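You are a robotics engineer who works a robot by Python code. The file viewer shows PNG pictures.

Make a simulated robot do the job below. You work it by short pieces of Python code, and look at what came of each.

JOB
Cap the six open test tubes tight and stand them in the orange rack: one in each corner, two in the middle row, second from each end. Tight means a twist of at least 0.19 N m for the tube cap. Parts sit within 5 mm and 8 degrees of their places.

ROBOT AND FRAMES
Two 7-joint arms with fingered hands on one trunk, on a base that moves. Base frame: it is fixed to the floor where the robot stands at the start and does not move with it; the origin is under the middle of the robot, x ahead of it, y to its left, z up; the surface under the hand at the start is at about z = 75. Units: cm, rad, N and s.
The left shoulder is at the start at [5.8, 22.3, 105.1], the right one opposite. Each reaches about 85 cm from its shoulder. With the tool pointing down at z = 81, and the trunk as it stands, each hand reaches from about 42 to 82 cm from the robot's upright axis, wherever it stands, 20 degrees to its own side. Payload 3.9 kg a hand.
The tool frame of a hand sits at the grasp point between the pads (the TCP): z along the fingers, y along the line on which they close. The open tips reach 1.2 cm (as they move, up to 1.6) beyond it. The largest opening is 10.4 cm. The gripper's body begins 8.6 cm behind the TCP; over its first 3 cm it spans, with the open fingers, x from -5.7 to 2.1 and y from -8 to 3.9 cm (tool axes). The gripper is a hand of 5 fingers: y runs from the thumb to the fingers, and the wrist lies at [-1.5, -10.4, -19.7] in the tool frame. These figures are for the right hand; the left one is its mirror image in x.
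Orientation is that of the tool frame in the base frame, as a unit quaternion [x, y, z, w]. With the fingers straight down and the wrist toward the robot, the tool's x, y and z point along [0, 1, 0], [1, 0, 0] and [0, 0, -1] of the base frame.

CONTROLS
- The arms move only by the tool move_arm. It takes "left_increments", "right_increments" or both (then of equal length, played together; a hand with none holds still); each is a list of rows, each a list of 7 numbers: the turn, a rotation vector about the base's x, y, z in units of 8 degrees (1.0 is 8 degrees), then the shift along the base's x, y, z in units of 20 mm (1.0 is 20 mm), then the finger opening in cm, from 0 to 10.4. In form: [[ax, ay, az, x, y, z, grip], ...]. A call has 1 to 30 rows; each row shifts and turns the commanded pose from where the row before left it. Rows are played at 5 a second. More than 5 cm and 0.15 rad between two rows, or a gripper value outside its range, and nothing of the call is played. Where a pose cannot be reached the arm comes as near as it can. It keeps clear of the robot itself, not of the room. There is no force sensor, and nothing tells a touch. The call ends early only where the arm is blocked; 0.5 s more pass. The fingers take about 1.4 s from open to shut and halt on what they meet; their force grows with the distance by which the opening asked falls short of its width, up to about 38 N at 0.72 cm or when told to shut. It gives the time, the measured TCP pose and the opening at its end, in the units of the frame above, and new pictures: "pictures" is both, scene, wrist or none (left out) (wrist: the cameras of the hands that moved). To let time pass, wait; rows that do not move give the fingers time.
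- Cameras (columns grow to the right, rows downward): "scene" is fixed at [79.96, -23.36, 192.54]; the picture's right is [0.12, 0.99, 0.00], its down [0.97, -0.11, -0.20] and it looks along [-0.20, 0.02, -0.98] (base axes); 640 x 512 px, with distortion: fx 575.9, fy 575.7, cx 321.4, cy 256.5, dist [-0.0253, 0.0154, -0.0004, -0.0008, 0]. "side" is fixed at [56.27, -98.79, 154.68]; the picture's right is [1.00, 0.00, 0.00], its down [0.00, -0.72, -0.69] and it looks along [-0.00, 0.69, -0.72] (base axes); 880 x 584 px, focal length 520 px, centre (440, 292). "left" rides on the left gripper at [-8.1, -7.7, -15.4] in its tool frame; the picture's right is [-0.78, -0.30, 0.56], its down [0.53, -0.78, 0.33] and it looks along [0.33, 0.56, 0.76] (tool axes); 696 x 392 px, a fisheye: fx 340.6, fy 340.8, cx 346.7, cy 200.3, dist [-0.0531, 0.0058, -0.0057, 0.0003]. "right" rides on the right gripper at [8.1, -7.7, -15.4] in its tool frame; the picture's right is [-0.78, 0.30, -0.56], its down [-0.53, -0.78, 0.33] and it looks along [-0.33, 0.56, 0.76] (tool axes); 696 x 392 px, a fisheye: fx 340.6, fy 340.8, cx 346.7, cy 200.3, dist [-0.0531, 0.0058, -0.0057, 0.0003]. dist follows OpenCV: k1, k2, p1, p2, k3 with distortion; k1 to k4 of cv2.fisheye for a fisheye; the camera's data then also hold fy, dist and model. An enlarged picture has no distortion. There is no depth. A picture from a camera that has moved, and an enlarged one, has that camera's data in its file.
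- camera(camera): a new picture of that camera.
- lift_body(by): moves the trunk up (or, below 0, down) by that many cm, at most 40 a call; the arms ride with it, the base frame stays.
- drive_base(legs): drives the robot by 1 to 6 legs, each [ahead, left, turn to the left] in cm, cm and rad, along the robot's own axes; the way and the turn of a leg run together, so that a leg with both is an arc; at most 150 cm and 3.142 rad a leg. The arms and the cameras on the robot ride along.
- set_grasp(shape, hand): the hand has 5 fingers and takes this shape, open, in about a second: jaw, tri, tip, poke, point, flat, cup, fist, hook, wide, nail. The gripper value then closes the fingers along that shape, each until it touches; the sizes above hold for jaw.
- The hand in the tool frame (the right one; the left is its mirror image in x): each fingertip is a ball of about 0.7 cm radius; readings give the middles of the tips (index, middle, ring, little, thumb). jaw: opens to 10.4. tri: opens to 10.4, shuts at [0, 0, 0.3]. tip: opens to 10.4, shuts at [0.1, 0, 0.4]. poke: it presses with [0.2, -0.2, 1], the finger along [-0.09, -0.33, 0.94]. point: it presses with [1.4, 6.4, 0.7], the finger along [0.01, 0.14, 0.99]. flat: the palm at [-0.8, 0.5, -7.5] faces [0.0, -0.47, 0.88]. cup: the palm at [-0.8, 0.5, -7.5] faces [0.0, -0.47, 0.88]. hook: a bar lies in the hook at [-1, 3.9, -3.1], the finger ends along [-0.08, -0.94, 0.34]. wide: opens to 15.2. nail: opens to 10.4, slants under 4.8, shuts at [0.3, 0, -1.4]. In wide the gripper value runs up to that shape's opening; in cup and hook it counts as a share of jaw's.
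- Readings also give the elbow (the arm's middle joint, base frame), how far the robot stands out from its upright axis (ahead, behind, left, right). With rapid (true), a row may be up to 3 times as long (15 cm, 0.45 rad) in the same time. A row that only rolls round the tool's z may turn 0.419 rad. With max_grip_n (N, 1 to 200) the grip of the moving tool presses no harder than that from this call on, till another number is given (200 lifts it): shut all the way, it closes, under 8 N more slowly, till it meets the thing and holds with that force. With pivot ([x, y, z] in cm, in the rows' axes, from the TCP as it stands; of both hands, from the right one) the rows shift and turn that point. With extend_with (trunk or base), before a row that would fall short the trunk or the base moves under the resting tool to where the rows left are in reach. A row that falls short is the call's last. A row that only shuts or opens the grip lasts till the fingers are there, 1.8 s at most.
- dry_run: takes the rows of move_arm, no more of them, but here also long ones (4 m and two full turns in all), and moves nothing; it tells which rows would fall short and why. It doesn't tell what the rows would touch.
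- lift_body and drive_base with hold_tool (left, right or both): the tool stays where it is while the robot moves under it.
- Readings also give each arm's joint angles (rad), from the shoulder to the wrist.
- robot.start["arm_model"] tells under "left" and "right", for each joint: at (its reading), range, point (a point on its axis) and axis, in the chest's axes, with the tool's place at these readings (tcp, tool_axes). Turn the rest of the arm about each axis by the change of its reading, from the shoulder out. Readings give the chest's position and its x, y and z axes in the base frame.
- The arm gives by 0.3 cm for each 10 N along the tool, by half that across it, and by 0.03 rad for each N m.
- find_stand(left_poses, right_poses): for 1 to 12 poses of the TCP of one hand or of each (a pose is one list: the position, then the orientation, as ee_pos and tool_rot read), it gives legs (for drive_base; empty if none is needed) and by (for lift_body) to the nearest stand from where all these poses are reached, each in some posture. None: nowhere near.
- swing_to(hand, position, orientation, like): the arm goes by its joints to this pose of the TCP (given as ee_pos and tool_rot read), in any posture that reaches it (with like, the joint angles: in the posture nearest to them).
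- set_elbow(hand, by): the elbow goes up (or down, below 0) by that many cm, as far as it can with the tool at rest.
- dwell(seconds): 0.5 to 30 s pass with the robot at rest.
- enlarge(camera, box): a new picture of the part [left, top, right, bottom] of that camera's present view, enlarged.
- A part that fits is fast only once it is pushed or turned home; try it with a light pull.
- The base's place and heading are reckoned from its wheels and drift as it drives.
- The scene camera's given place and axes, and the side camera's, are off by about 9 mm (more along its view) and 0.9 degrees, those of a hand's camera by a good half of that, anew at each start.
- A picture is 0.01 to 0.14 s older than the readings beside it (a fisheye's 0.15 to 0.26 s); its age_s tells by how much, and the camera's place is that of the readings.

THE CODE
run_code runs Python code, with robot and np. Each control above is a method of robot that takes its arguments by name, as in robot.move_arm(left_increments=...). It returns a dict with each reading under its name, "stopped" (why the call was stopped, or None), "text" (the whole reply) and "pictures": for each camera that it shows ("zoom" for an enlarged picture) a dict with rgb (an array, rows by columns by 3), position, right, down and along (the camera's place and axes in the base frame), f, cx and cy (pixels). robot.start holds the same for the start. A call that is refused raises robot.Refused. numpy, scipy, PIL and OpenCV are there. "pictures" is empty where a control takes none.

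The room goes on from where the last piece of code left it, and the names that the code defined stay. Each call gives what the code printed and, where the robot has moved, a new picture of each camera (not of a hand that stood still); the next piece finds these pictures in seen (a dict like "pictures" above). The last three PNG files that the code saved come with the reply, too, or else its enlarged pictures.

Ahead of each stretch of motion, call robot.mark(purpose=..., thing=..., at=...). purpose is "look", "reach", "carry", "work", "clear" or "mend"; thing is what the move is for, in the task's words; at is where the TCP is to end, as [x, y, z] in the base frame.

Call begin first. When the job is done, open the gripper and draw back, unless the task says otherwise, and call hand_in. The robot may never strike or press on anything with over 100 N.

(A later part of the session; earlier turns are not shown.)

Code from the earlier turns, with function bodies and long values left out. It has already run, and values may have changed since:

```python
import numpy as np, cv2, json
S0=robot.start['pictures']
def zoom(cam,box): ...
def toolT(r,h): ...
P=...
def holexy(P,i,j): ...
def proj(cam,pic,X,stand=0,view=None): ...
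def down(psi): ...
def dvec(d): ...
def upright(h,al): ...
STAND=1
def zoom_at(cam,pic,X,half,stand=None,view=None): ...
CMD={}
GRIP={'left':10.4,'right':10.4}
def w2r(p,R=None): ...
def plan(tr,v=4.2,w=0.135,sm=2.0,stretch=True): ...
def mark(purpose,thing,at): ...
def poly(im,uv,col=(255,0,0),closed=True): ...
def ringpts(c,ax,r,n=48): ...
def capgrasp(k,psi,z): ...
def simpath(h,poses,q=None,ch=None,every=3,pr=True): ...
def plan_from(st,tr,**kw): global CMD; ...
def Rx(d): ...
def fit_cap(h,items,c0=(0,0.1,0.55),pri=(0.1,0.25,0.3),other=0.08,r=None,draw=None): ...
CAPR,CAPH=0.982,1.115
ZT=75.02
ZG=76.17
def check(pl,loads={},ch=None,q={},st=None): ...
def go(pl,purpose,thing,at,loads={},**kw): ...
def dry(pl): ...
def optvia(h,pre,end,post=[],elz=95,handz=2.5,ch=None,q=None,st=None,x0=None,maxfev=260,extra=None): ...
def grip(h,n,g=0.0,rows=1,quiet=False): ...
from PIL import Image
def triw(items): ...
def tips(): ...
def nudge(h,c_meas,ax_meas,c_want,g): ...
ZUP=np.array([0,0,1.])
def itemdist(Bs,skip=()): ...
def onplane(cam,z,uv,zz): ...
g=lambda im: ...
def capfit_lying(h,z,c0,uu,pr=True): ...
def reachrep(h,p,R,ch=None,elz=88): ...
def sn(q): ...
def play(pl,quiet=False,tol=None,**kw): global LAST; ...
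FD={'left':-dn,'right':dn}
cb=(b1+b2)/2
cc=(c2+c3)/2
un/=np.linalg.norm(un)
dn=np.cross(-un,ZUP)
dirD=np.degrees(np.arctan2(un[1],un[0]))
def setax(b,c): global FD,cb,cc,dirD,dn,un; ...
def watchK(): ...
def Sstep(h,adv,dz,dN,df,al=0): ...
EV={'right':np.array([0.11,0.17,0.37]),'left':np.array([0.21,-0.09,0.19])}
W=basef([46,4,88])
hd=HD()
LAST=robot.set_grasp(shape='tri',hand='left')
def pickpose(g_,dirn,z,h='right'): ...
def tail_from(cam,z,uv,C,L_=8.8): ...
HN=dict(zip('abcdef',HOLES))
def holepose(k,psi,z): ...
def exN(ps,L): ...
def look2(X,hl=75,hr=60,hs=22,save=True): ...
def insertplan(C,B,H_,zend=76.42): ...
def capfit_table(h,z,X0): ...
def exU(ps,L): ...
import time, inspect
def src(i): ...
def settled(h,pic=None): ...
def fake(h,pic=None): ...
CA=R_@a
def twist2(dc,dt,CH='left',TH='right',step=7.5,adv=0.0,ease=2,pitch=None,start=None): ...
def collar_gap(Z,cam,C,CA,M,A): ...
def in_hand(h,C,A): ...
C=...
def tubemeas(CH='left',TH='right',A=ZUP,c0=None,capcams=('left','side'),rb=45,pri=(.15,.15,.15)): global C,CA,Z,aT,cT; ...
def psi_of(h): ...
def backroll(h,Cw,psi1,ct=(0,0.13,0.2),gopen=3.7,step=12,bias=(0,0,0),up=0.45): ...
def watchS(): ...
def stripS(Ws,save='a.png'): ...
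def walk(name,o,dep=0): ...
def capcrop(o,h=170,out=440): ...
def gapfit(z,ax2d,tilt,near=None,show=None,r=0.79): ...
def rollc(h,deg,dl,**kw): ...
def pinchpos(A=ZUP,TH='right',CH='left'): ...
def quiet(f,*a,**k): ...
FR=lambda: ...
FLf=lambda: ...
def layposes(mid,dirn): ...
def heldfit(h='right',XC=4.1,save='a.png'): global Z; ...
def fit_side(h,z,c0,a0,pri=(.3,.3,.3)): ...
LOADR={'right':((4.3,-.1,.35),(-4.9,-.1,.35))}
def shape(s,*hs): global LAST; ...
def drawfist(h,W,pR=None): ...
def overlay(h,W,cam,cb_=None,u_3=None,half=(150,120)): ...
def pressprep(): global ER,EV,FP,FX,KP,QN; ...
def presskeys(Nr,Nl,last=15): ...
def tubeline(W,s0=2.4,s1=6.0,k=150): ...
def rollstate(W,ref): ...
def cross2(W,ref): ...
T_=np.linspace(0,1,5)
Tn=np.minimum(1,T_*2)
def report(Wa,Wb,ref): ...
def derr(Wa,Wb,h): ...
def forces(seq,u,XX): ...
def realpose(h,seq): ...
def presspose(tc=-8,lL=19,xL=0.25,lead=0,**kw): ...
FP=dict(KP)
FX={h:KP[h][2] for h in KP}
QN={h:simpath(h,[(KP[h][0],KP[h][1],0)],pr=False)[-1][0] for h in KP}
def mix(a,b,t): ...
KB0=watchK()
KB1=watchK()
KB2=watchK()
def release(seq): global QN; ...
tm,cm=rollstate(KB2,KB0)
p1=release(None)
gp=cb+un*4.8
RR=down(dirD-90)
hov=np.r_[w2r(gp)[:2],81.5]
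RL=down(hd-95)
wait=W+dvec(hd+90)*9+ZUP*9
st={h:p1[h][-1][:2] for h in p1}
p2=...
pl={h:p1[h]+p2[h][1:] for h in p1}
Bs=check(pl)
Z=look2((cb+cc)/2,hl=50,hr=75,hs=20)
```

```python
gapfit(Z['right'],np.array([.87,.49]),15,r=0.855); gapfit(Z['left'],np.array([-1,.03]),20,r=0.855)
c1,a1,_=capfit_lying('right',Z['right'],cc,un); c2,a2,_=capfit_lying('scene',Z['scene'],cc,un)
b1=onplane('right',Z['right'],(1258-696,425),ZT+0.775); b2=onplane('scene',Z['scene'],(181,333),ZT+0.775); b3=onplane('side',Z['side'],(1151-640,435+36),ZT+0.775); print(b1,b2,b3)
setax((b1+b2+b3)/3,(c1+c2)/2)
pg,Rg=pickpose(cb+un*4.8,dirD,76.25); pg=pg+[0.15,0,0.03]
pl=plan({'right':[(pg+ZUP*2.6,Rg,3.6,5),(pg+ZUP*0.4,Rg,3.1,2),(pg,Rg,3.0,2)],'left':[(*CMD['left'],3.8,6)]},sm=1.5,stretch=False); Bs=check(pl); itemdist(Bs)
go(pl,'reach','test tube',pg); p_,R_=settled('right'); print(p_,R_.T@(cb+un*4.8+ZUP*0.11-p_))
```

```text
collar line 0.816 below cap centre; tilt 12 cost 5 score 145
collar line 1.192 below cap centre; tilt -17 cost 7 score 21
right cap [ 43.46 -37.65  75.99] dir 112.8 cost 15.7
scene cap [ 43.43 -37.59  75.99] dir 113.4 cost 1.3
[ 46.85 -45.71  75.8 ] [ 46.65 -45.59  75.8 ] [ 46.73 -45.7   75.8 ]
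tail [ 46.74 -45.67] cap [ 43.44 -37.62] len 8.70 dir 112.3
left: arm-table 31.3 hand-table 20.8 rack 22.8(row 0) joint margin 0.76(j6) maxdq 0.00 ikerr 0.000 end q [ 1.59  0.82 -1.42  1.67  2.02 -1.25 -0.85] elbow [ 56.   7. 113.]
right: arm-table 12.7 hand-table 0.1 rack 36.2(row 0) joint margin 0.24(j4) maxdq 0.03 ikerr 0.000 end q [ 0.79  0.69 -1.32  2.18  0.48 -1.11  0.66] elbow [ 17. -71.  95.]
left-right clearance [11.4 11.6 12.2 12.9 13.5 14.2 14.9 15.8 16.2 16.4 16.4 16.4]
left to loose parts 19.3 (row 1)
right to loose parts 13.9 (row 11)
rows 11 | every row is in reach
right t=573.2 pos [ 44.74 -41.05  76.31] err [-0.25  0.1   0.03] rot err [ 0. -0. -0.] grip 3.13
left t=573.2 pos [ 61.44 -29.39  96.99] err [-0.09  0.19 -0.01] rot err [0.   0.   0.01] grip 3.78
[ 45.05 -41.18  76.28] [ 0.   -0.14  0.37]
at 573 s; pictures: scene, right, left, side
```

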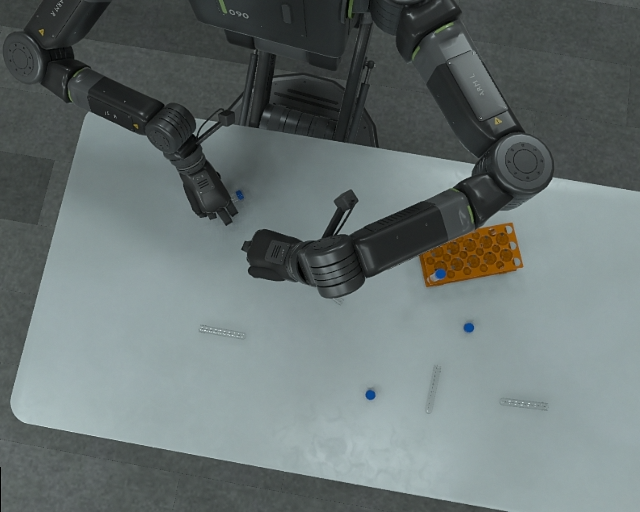

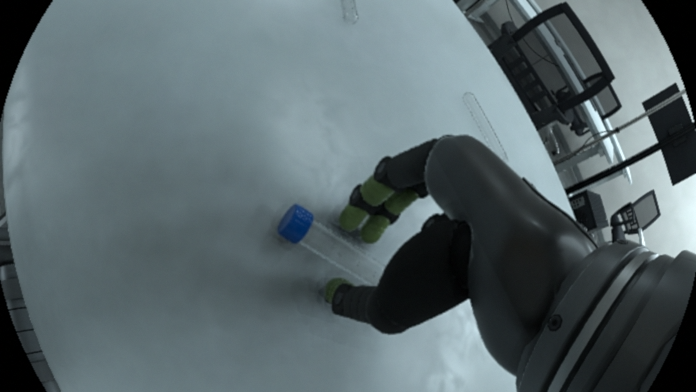

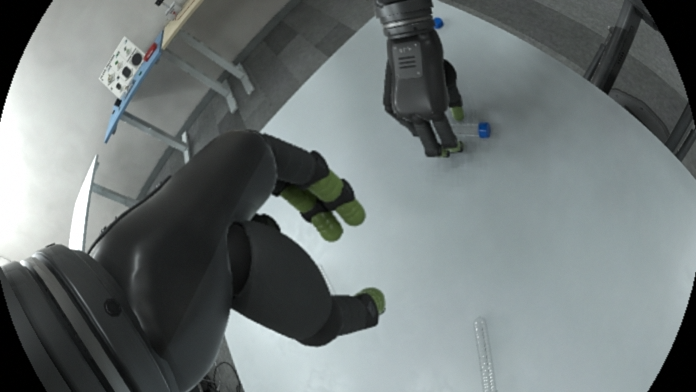

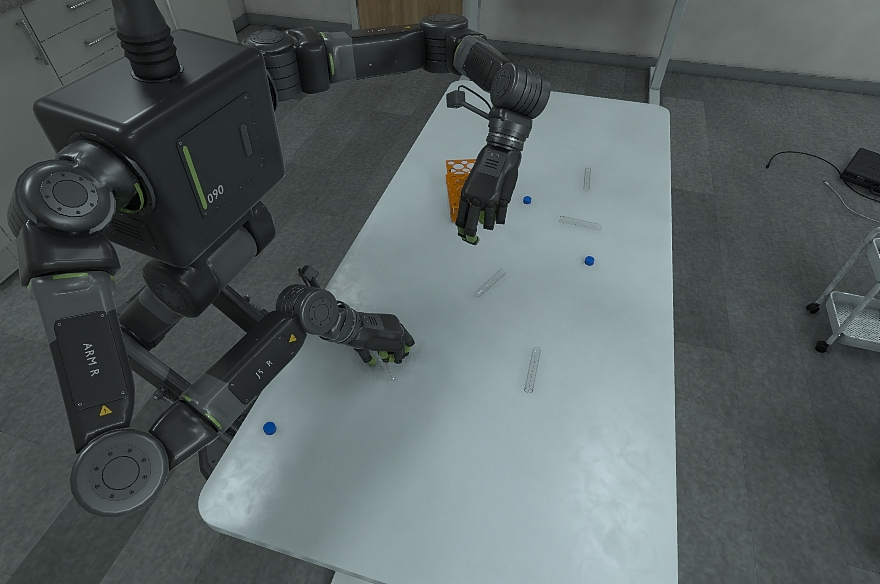

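```python
mark('reach','test tube',pg); grip('right',8); tips(); assert 0.65<LAST['right_grip_width']<1.6
TG=np.array([0,-0.1,0.35]); p,R=CMD['right']; RU=upright('right',hd+120); pU=W-RU@TG
wr=optvia('right',[(p+ZUP*0.5,R,0.0,2),(p+ZUP*3.0,R,0.0,2)],(pU,RU,0.0),elz=88,maxfev=80)
CT=np.array([0,0.13,0.15]); RL=down(hd-95); pLh=W+ZUP*(3.95+2.6)-RL@CT
pl=plan({'right':wr,'left':[(None,None,3.8,10),(pLh+ZUP*2,RL,3.8,7),(pLh,RL,3.6,2)]},sm=2); Bs=check(pl,loads=LOADR); itemdist(Bs)
go(pl,'carry','test tube',pU); tips(); print(LAST['right_joint angles'])
cT=np.array([0,0.13,2.75]); A2=tubemeas(pri=(.4,.4,.4),rb=45); x_,a_=in_hand('right',C,A2)
```

```text
right t=574.8 pos [ 44.7  -41.07  76.31] err [-0.29  0.08  0.03] rot err [ 0. -0. -0.] grip 1.13
left w 3.78 [[-0.86, 2.64, 0.37], [0.82, 2.6, 0.52], [0.06, -2.7, 0.28]]
right w 1.13 [[0.83, 1.15, 0.48], [-0.95, 1.2, 0.38], [0.0, -1.54, 0.31]]
right via [ 0.03  0.    0.02 -0.02  0.14 -0.03] cost 0.31
left: arm-table 30.6 hand-table 18.5 rack 21.1(row 21) joint margin 0.76(j6) maxdq 0.03 ikerr 0.000 end q [ 1.58  0.61 -1.47  1.64  1.93 -1.13 -0.71] elbow [ 58.   0. 112.]
right: arm-table 6.6 hand-table -0.1 rack 35.4(row 12) joint margin 0.30(j4) maxdq 0.13 ikerr 0.000 end q [ 0.63  0.36 -0.73  1.32  2.2  -0.91 -0.01] elbow [ 20. -63.  88.]
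left-right clearance [16.4 16.4 16.3 16.2 15.8 15.2 14.5 13.8 13.2 12.7 12.2 11.6 10.6  9.6  8.6  7.3  5.8  4.7  3.7  2.5  1.7  1.5]
left to loose parts 19.4 (row 0)
right to loose parts 7.9 (row 21)
rows 21 | every row is in reach
right t=579.5 pos [ 58.14 -38.23  87.9 ] err [-0.13  0.01 -0.1 ] rot err [ 0.  0. -0.] grip 1.13
left t=579.5 pos [ 58.02 -37.73  94.71] err [-0.16  0.06  0.01] rot err [0.   0.   0.01] grip 3.70
left w 3.70 [[-0.94, 2.49, 0.39], [0.82, 2.6, 0.52], [0.08, -2.55, 0.3]]
right w 1.13 [[0.81, 1.04, 0.42], [-0.87, 1.04, 0.39], [0.0, -1.54, 0.31]]
[0.609, 0.365, -0.719, 1.34, 2.178, -0.908, 0.002]
cap centre [-0.02  0.28  2.72] +- [0.02 0.02 0.05] tilt deg (x,y) [2.4 2.5] +- [0.8 1.1] shifts [ 0.   -0.    0.    0.24] cost 28.8
tube axis deg [ 0.7 -6.3] resid [ 6.9 -6.  14.5] offsets px [np.float64(18.75), np.float64(11.5), np.float64(3.75)]
tube in right [ 0.   -0.17  0.82] axis [ 0.99 -0.01 -0.11] cap at x=4.15
at 580 s; pictures: scene, right, left, side, a.png
```

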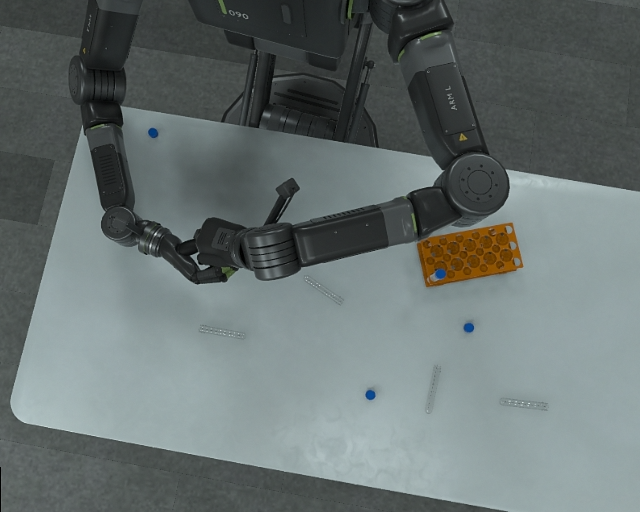

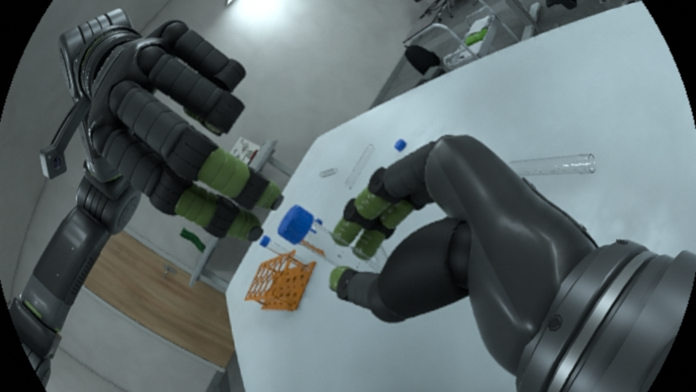

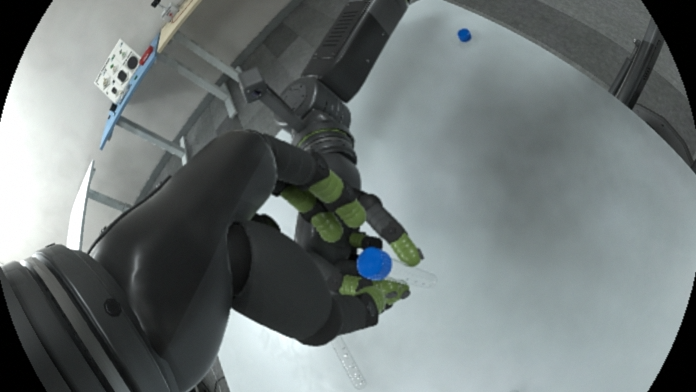

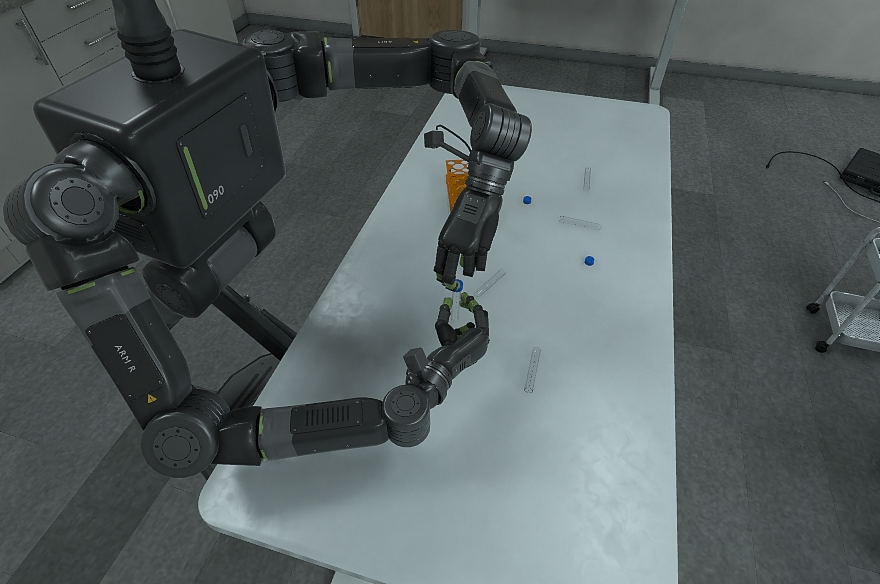

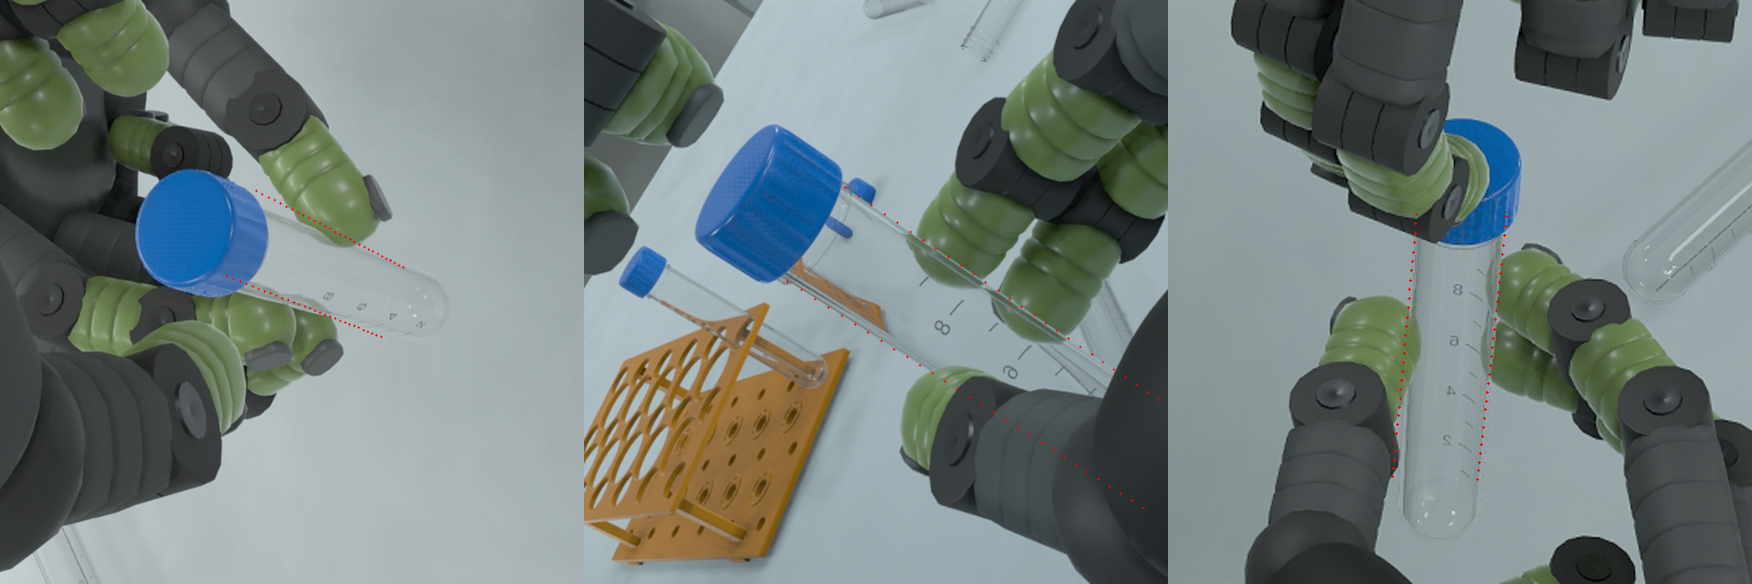

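```python
B=triw([('left',Z['left'],(412*696/584,305*696/584)),('side',Z['side'],(1440-1168+148,503))]); Ax=(C-B)/np.linalg.norm(C-B); print(np.degrees(Ax[:2]),np.degrees(CA[:2]))
Ax=Ax+CA*0.5; Ax/=np.linalg.norm(Ax); p_,R_=settled('left'); CT=np.array([0,0.1,0.22]); wp=nudge('left',cT,R_.T@-Ax,CT,2.8)
pl=plan({'left':[(wp[0]+Ax*1.2,wp[1],3.4,2),wp+(2,)]},sm=1.2); mark('reach','tube cap',wp[0]); play(pl)
z=zoom('left',[305,205,405,305]); c,a,ims=fit_cap('left',[('left',z)],c0=CT,pri=(.3,.3,.1),r=fake('left')); Image.fromarray(g(z['rgb'])).save('a.png')
for ps in range(-30,170,20): print(ps,reachrep('right',w2r(capgrasp(1,hd+ps,ZG)[0]),down(hd+ps),elz=85))
```

```text
tri [ 58.   -37.79  83.02] resid [0.02, 0.02]
[ 1.2  -0.73] [ 1.08 -3.23]
left t=581.0 pos [ 57.95 -37.89  92.14] err [-0.13  0.05 -0.06] rot err [ 0.   -0.    0.01] grip 2.92
cap centre [-0.04 -0.04  0.14] +- [0.03 0.03 0.06] tilt deg (x,y) [-2.2 -2.7] +- [1.1 1.1] shifts [-0. -0.] cost 3.1
-30 
-10 
10 
30  [00 m -0.00 q [-0.5   0.08  0.35  2.51  0.66 -1.46 -0.62] el [ -8. -43.  86.]] [01 m -0.00 q [-0.5   0.08  0.35  2.51 -2.48  1.46  2.52] el [ -8. -43.  86.]] [10 m -0.00 q [-1.15  2.    0.07  2.51 -0.37 -0.78  1.77] el [  9. -79. 117.]] [11 m -0.00 q [-1.15  2.    0.07  2.51  2.77  0.78 -1.37] el [  9. -79. 117.]]
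50  [00 m 0.08 q [-0.44  0.27  0.34  2.43  0.92 -1.53 -0.79] el [ -8. -50.  86.]] [01 m 0.08 q [-0.44  0.27  0.34  2.43 -2.22  1.53  2.35] el [ -8. -50.  86.]] [10 m 0.08 q [-1.02  1.76  0.12  2.43  0.14 -0.38  0.91] el [  2. -78. 115.]] [11 m 0.08 q [-0.98  1.99 -0.03  2.43  2.74  0.41 -1.57] el [  8. -79. 119.]]
70  [00 m 0.18 q [-0.32  0.34  0.32  2.33  1.08 -1.7  -1.03] el [ -5. -53.  85.]] [01 m 0.18 q [-0.32  0.34  0.32  2.33 -2.07  1.71  2.11] el [ -5. -53.  85.]] [10 m 0.18 q [-0.97  1.89  0.1   2.33  0.9  -0.15  0.01] el [  6. -79. 118.]] [11 m 0.18 q [-0.95  2.12 -0.04  2.33  2.25  0.15 -1.24] el [ 12. -78. 121.]]
90  [00 m 0.27 q [-0.23  0.55  0.17  2.24  1.25 -1.72 -1.18] el [ -4. -60.  87.]] [01 m 0.27 q [-0.23  0.55  0.17  2.24 -1.89  1.72  1.96] el [ -4. -60.  87.]] [10 m 0.17 q [-0.99  2.12  0.09  2.24  2.6  -0.17 -1.81] el [ 12. -78. 121.]] [11 m 0.18 q [-0.98  2.28 -0.01  2.24  0.54  0.17  0.3 ] el [ 17. -77. 123.]]
110  [00 m 0.35 q [-0.08  0.81 -0.1   2.16  1.44 -1.65 -1.35] el [ -2. -67.  91.]] [01 m 0.35 q [-0.08  0.81 -0.1   2.16 -1.71  1.65  1.8 ] el [ -2. -67.  91.]] [10 m 0.11 q [-1.05  2.22  0.19  2.16  2.56 -0.39 -1.95] el [ 16. -77. 121.]] [11 m 0.14 q [-1.02  2.36  0.08  2.16 -0.11  0.34  0.76] el [ 19. -76. 123.]]
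130  [00 m 0.42 q [ 0.24  1.02 -0.55  2.1   1.59 -1.57 -1.55] el [  2. -73.  97.]] [01 m 0.42 q [ 0.24  1.02 -0.55  2.1  -1.55  1.57  1.6 ] el [  2. -73.  97.]] [10 m 0.07 q [-1.08  2.39  0.22  2.1   2.63 -0.53 -2.2 ] el [ 21. -75. 122.]] [11 m 0.09 q [-1.06  2.46  0.16  2.1  -0.35  0.5   0.8 ] el [ 23. -74. 123.]]
150  [00 m 0.46 q [ 0.8   1.09 -1.21  2.06  1.71 -1.49 -1.77] el [  8. -77. 102.]] [01 m 0.46 q [ 0.8   1.09 -1.21  2.06 -1.43  1.49  1.37] el [  8. -77. 102.]] [10 m 0.03 q [-1.12  2.5   0.3   2.06  2.49 -0.68 -2.28] el [ 24. -74. 122.]] [11 m 0.03 q [-1.12  2.5   0.3   2.06 -0.65  0.68  0.86] el [ 24. -74. 122.]]
at 581 s; pictures: scene, left, side, a.png
```

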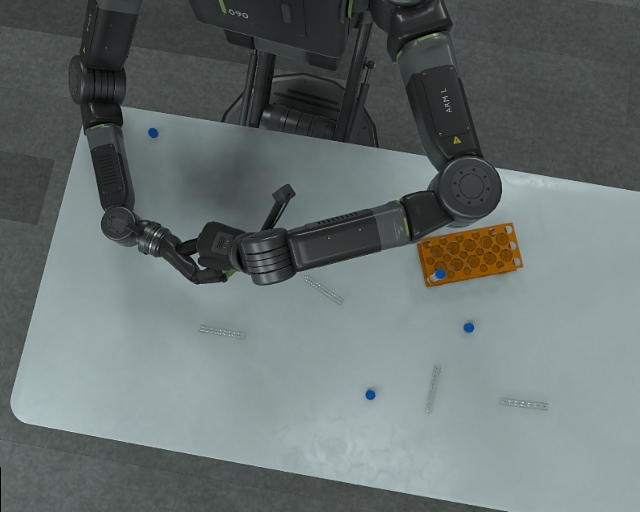

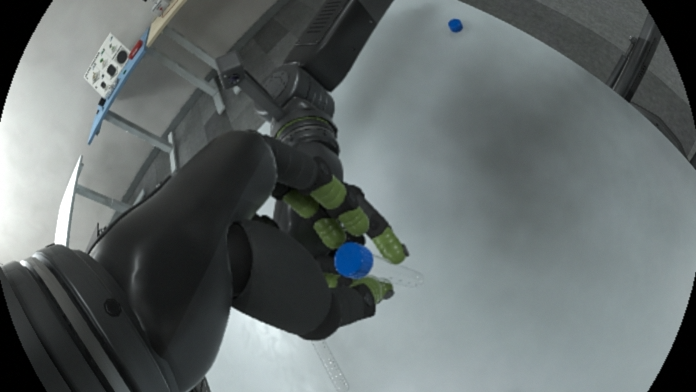

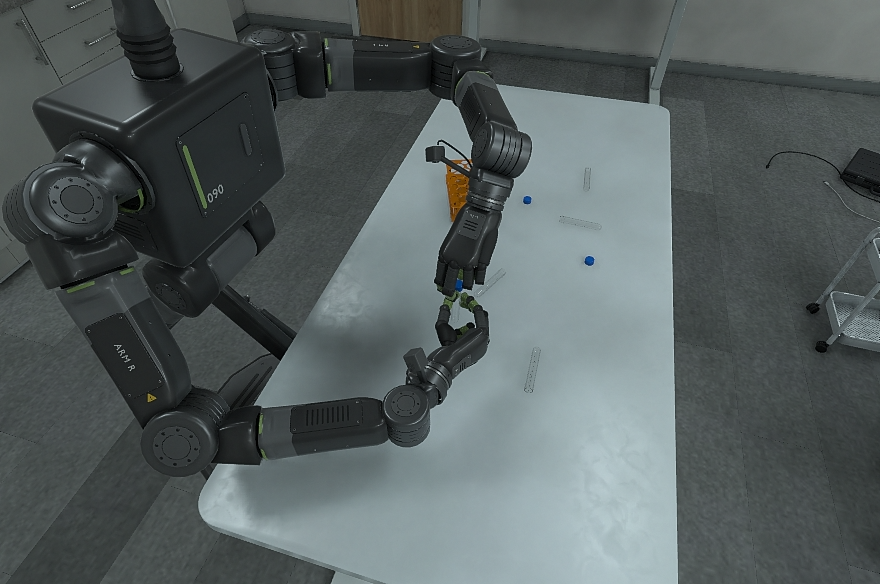

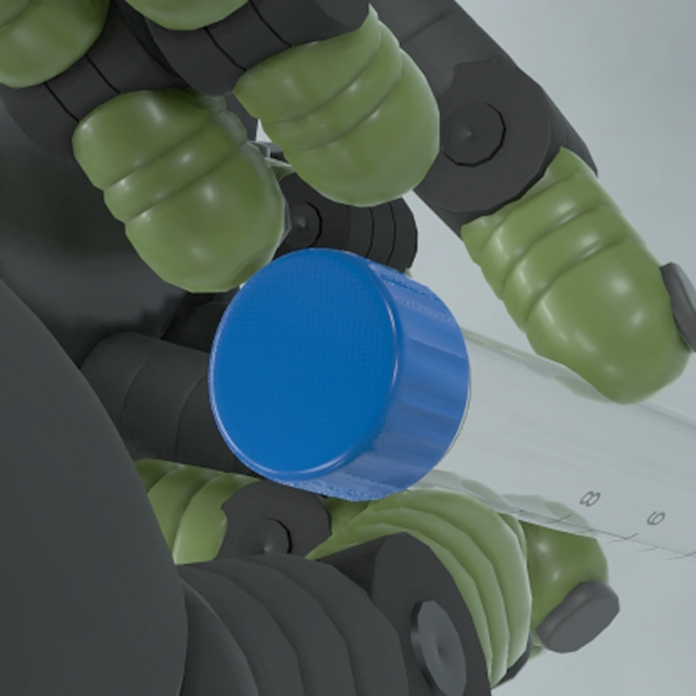

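```python
p,R=CMD['left']; q=p+R@[-0.03,-0.08,-0.06]; mark('reach','tube cap',q); play({'left':[(p,R,GRIP['left']),(q,R,2.6),(q,R,0.0)]},max_grip_n=10); tips(); assert LAST['left_grip_width']>1.0
LOADL={'left':(CT,CT+[0,0,8.8])}; pH,RH=holepose('c',-100,91.0); p,R=CMD['right']; pl_,Rl_=CMD['left']
pc,Rc=capgrasp(1,hd+140,ZG); pc=w2r(pc)
wr=optvia('right',[(p,R,4.5,2),(p-R[:,2]*4.5,R,5.0,2)],(pc+ZUP*2.8,Rc,3.5),elz=90,maxfev=100,extra=exN)
pl=plan({'right':wr,'left':[(None,None,0.0,4.5),(pl_+[0.3,3,1.0],Rl_,0.0,2),(pH+ZUP*2+[0,-6,0],RH,0.0,10),(pH,RH,0.0,3)]},sm=2,stretch=False); Bs=check(pl,loads=LOADL); itemdist(Bs,skip=(1,)); d=dry(pl); L=simpath('right',pl['right'],every=3)
```

```text
left t=582.5 pos [ 57.97 -37.85  92.15] err [-0.12  0.01 -0.11] rot err [ 0.   -0.    0.01] grip 1.27
left w 1.27 [[-0.93, 1.03, 0.36], [0.78, 1.25, 0.36], [-0.03, -1.64, 0.26]]
right w 1.13 [[0.79, 1.2, 0.41], [-0.97, 1.1, 0.26], [0.0, -1.54, 0.31]]
right via [ 0.06  0.19 -0.04 -0.1  -0.01 -0.04] cost 0.29
left: arm-table 29.6 hand-table 6.0 rack 1.1(row 22) joint margin 0.61(j4) maxdq 0.10 ikerr 0.000 end q [ 1.42  1.64 -1.47  1.71  2.21 -1.3  -1.41] elbow [ 38.  26. 114.]
right: arm-table 6.5 hand-table 2.8 rack 36.3(row 3) joint margin 0.30(j6) maxdq 0.10 ikerr 0.000 end q [ 0.46  1.06 -0.72  2.13  1.68 -1.63 -1.6 ] elbow [  5. -75.  99.]
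left-right clearance [-0.7 -0.7 -0.6  0.   0.7  1.6  3.6  5.1  7.3 10.4 13.8 17.5 21.4 25.  28.7 32.8 33.6 33.6 33.6 33.6 33.6 33.6 33.6 33.6 33.6 33.6]
left to loose parts 7.4 (row 11)
right to loose parts 10.0 (row 5)
rows 25 | every row is in reach
right 0 [ 0.61  0.36 -0.72  1.33  2.18 -0.92 -0.01] el [ 20. -62.  88.] err 0.000 dq 0.01
right 3 [ 0.61  0.36 -0.72  1.33  2.18 -0.92 -0.01] el [ 20. -62.  88.] err 0.000 dq 0.00
right 6 [ 0.65  0.38 -0.68  1.24  2.22 -1.02 -0.05] el [ 21. -63.  89.] err 0.000 dq 0.06
right 9 [ 0.7   0.42 -0.68  1.17  2.21 -1.29 -0.32] el [ 21. -65.  90.] err 0.000 dq 0.09
right 12 [ 0.73  0.48 -0.72  1.23  2.13 -1.49 -0.58] el [ 21. -66.  92.] err 0.000 dq 0.08
right 15 [ 0.72  0.57 -0.75  1.41  2.03 -1.6  -0.8 ] el [ 19. -68.  93.] err 0.000 dq 0.08
right 18 [ 0.68  0.7  -0.76  1.62  1.93 -1.69 -1.06] el [ 15. -71.  94.] err 0.000 dq 0.09
right 21 [ 0.58  0.87 -0.75  1.89  1.81 -1.7  -1.34] el [ 10. -73.  96.] err 0.000 dq 0.10
right 24 [ 0.46  1.06 -0.72  2.12  1.68 -1.63 -1.59] el [  5. -75.  99.] err 0.000 dq 0.05
right 25 [ 0.46  1.06 -0.72  2.13  1.68 -1.63 -1.6 ] el [  5. -75.  99.] err 0.000 dq 0.01
at 583 s; pictures: scene, left, side
```

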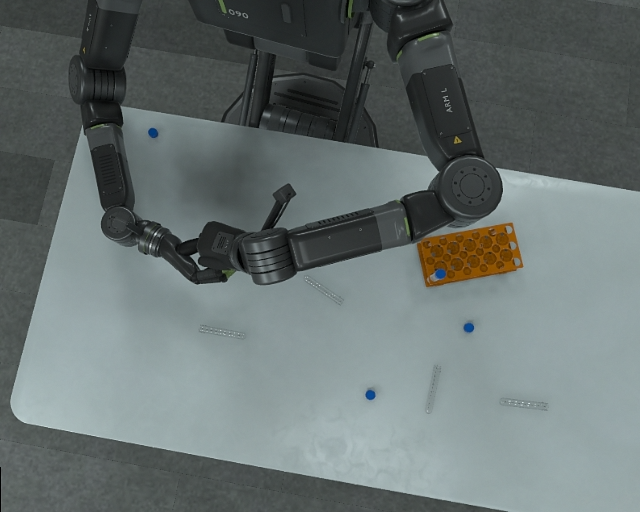

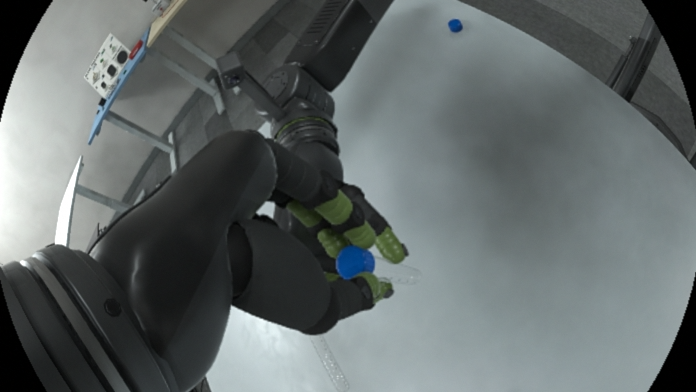

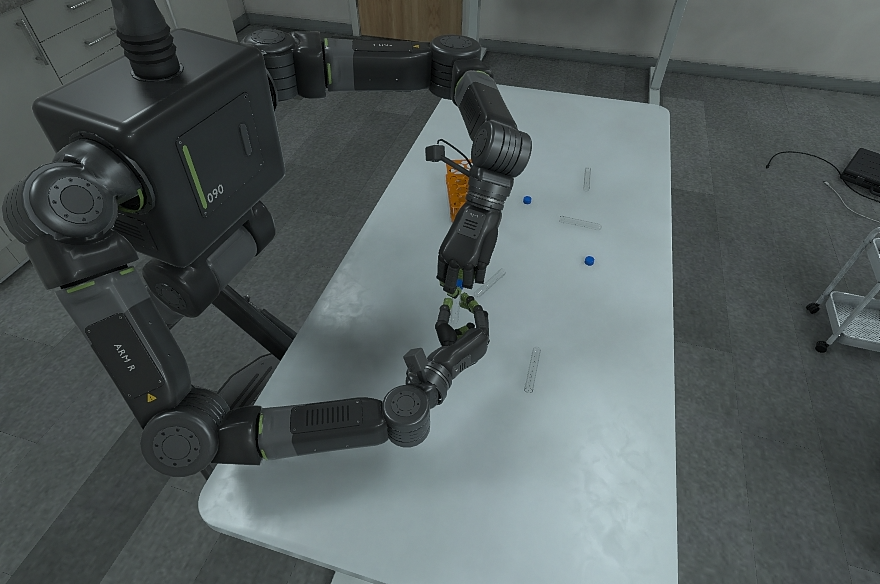

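```python
go(pl,'carry','test tube',pH); tips()
Hb=np.r_[holexy(P,*HN['c']),79.9]
Z=look2(Hb+ZUP*4,hl=70,hr=40,hs=22) if False else {'left':zoom_at('left',robot.camera(camera='left')['pictures']['left'],Hb+ZUP*4,70),'side':zoom_at('side',S0['side'],Hb+ZUP*3,26),'scene':zoom_at('scene',S0['scene'],Hb+ZUP*2,30)}
def drawhole(im,cam,z,H,r=0.9): poly(im,proj(cam,z,ringpts(H,ZUP,r),STAND),(0,255,255))
ims=[]
for k in('left','side'):
    im=g(Z[k]['rgb']).copy(); drawhole(im,k,Z[k],Hb); ims.append(np.pad(im,((0,696-im.shape[0]),(0,0),(0,0))))
Image.fromarray(np.hstack(ims)).save('a.png'); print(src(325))
```

```text
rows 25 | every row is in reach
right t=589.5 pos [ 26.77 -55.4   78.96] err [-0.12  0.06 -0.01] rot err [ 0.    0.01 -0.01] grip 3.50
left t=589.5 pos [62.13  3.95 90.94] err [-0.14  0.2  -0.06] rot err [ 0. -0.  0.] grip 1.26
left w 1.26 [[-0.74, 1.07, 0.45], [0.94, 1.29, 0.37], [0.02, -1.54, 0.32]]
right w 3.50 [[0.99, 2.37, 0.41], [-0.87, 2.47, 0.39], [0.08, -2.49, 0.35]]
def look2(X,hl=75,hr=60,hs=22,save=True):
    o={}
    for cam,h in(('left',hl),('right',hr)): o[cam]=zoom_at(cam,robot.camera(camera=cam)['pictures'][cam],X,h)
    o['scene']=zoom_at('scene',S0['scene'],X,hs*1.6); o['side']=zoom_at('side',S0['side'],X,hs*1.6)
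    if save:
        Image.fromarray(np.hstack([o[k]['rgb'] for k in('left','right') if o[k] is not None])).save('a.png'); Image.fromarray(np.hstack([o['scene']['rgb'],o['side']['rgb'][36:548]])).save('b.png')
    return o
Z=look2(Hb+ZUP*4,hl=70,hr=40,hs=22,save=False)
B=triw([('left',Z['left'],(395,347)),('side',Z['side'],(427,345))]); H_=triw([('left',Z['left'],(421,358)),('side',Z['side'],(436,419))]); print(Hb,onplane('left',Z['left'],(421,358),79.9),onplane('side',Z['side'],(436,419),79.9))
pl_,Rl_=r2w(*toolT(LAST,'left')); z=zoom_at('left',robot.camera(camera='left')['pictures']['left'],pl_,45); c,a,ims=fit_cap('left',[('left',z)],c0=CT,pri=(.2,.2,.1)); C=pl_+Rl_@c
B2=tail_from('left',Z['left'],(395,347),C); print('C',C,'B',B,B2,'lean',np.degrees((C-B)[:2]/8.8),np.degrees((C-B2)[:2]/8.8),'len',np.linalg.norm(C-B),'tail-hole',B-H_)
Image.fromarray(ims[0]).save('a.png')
at 589 s; pictures: scene, right, left, side, a.png
```

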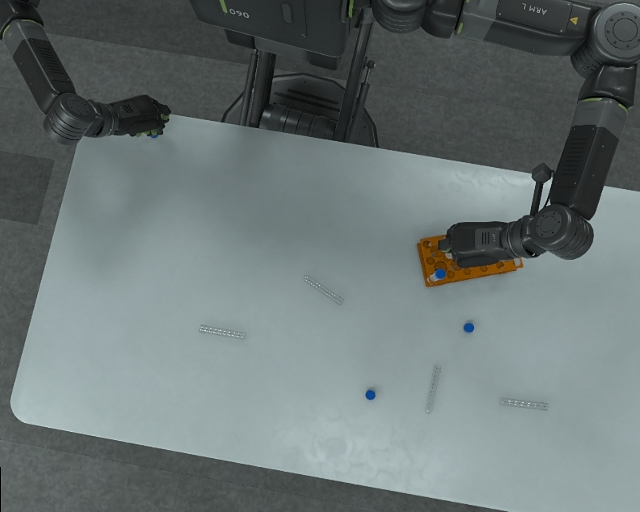

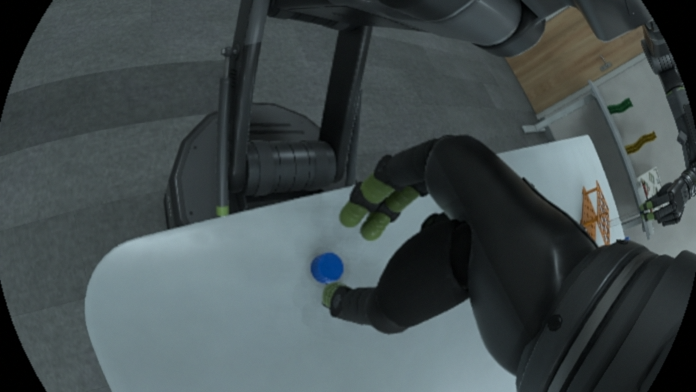

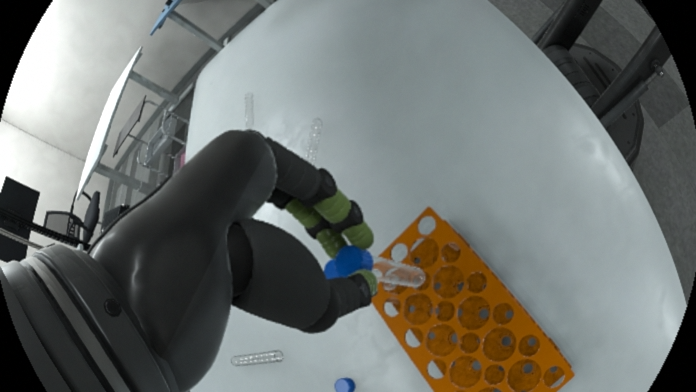

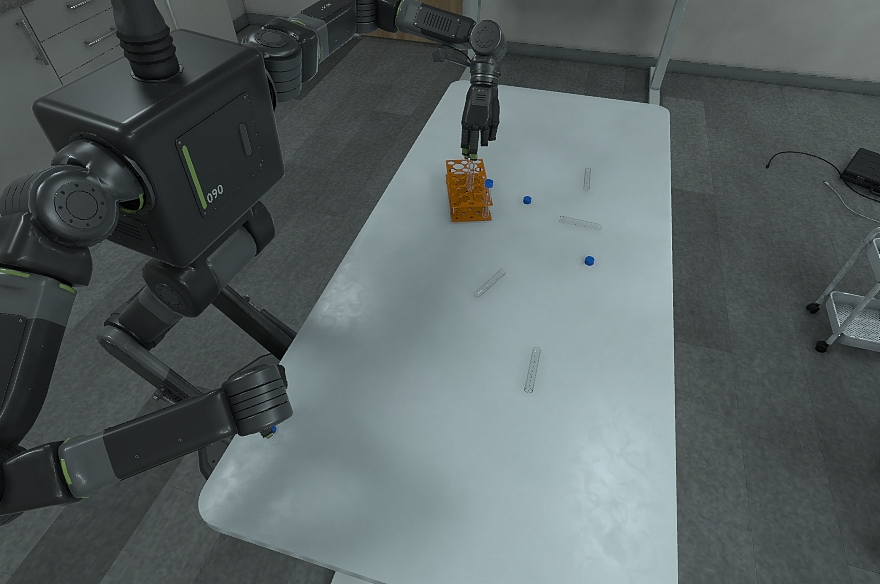

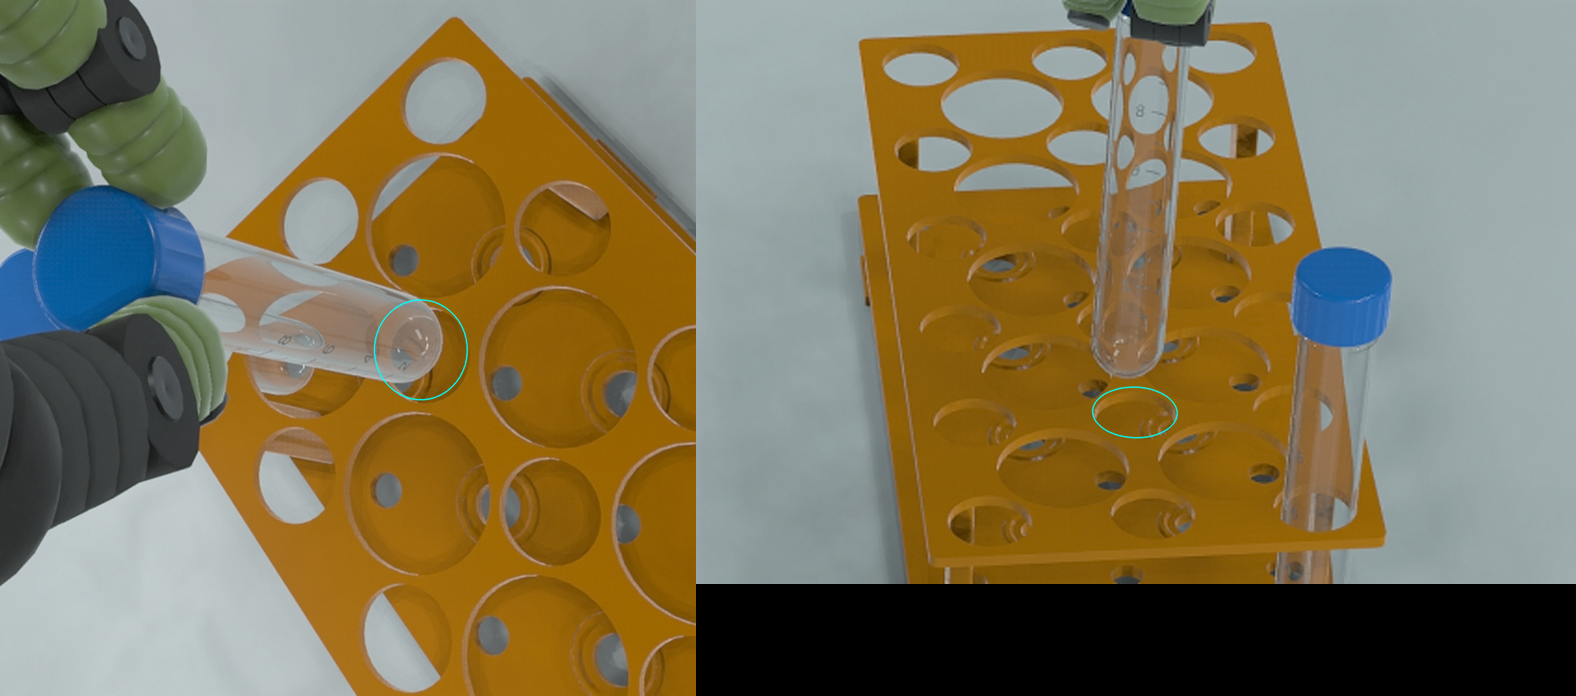

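```python
B=triw([('left',Z['left'],(400,341)),('side',Z['side'],(432,341))]); H_=triw([('left',Z['left'],(421,356)),('side',Z['side'],(439,413))]); print(Hb)
pl_,Rl_=settled('left'); z=zoom('left',[305,205,405,305]); c,a,ims=fit_cap('left',[('left',z)],c0=(0,0.05,0.2),pri=(.1,.1,.08),r=fake('left')); C=pl_+Rl_@c
B2=tail_from('left',Z['left'],(400,341),C); print('C',C,'B',B,B2,'lean',np.degrees((C-B)[:2]/8.8),np.degrees((C-B2)[:2]/8.8),'len',np.linalg.norm(C-B),'tail-hole',B-H_)
```

```text
tri [62.1   3.93 81.53] resid [0.0, 0.0]
tri [62.35  3.76 79.81] resid [0.03, 0.03]
[62.3   3.67 79.9 ]
cap centre [-0.53 -0.77 -1.24] +- [0.08 0.07 0.17] tilt deg (x,y) [-1.6  2.3] +- [2.5 7.2] shifts [ 0. -0.] cost 1194.2
C [61.77  4.98 92.16] B [62.1   3.93 81.53] [61.62  4.6  83.37] lean [-2.14  6.84] [0.98 2.46] len 10.683281942623669 tail-hole [-0.24  0.17  1.72]
at 589 s; pictures: 1768_zoom.png
```

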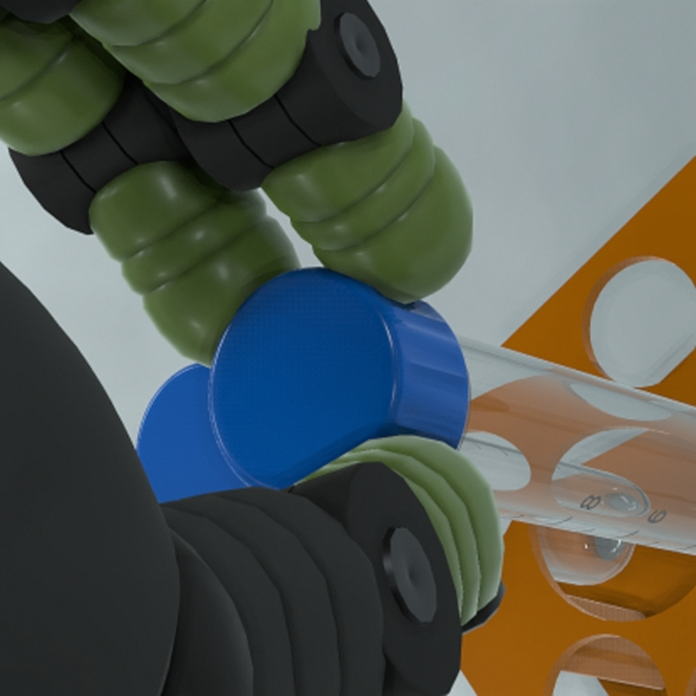

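```python
z2=dict(z); z2['rgb']=z['rgb'].copy(); m=np.zeros((696,696),np.uint8); cv2.fillPoly(m,[np.array([[120,350],[208,360],[208,400],[218,445],[245,488],[120,520]])],1); z2['rgb'][m>0]=(20,20,20)
c,a,ims=fit_cap('left',[('left',z2)],c0=(0,0.05,0.2),pri=(.1,.1,.08),r=fake('left')); C=pl_+Rl_@c
B2=tail_from('left',Z['left'],(400,341),C); B3=tail_from('side',Z['side'],(432,341),C); print('C',C,'B',B,B2,B3,'lean',np.degrees((C-B)[:2]/8.8),np.degrees((C-B2)[:2]/8.8),'len',np.linalg.norm(C-B),'tail-hole',B-H_)
```

```text
cap centre [ 0.07 -0.1   0.26] +- [0.05 0.04 0.1 ] tilt deg (x,y) [-2.9  0.6] +- [2.2 3. ] shifts [0. 0.] cost 34.5
C [62.26  4.22 90.66] B [62.1   3.93 81.53] [62.01  4.05 81.86] [62.07  3.41 81.9 ] lean [1.   1.92] [1.58 1.13] len 9.13227858704196 tail-hole [-0.24  0.17  1.72]
at 589 s; pictures: none, as the robot has not moved
```

```python
B=(B+B2*2)/3
p_,R_=settled('right'); Xc=np.r_[P['cap1'],ZT+CAPH/2]; zr=zoom_at('right',robot.camera(camera='right')['pictures']['right'],Xc,45)
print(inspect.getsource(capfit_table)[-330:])
o=capfit_table('right',zr,Xc); Xc1=o[0]; c,a,ims=fit_cap('right',[('right',zr)],c0=R_.T@(Xc1-p_),pri=(.3,.3,.15),r=fake('right')); print(R_.T@(Xc1-p_))
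cm=(c+R_.T@(Xc1-p_))/2; p,R=CMD['right']; R2=R@Rx(-1.0); q=p+R@cm-R2@[0,0.12,0.66]; print(q)
pi_=insertplan(C,B,H_,zend=76.2); n=len(pi_['left'])
pr=plan({'right':[(q+ZUP*0.6,R2,3.0,n-4),(q,R2,2.9,2)]},sm=1.2)['right']; print(n,len(pr))
pr=(pr+[pr[-1]]*n)[:n]; pl={'left':pi_['left'],'right':pr}
go(pl,'carry','test tube',pl['left'][-1][0]); tips()
Z={'left':zoom_at('left',robot.camera(camera='left')['pictures']['left'],Hb+ZUP*0.5,70),'side':zoom_at('side',S0['side'],Hb+ZUP*0.5,26)}
zr=zoom('right',[291,205,391,305]); c,a,ims=fit_cap('right',[('right',zr)],c0=(0,0.12,0.66),pri=(.3,.3,.15),r=fake('right')); print(settled('right')[0],settled('left')[0])
Image.fromarray(np.hstack([g(Z['left']['rgb'])[56:640],g(Z['side']['rgb'])])).save('a.png'); Image.fromarray(g(zr['rgb'])).save('b.png')
```

```text
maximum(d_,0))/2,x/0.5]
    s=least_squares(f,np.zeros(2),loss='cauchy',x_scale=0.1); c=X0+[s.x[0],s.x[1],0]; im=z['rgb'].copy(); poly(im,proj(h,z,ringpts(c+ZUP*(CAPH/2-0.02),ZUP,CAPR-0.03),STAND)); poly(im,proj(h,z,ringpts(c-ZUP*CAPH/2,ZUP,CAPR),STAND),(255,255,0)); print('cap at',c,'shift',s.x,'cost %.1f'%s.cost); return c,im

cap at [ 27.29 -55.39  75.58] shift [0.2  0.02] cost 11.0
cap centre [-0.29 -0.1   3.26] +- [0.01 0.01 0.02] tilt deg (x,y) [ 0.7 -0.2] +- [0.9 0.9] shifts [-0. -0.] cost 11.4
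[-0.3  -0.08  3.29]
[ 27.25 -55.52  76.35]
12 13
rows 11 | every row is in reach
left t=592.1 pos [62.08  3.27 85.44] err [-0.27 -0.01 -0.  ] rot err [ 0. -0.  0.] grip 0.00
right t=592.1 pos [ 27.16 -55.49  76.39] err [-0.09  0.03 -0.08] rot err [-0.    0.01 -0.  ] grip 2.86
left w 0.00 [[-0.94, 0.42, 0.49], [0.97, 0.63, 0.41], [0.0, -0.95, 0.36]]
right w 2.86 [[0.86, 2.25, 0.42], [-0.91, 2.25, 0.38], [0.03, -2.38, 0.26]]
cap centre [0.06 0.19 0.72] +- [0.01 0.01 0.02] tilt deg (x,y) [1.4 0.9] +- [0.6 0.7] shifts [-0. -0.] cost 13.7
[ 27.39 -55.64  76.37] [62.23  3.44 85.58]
at 592 s; pictures: scene, right, left, side, a.png, b.png
```

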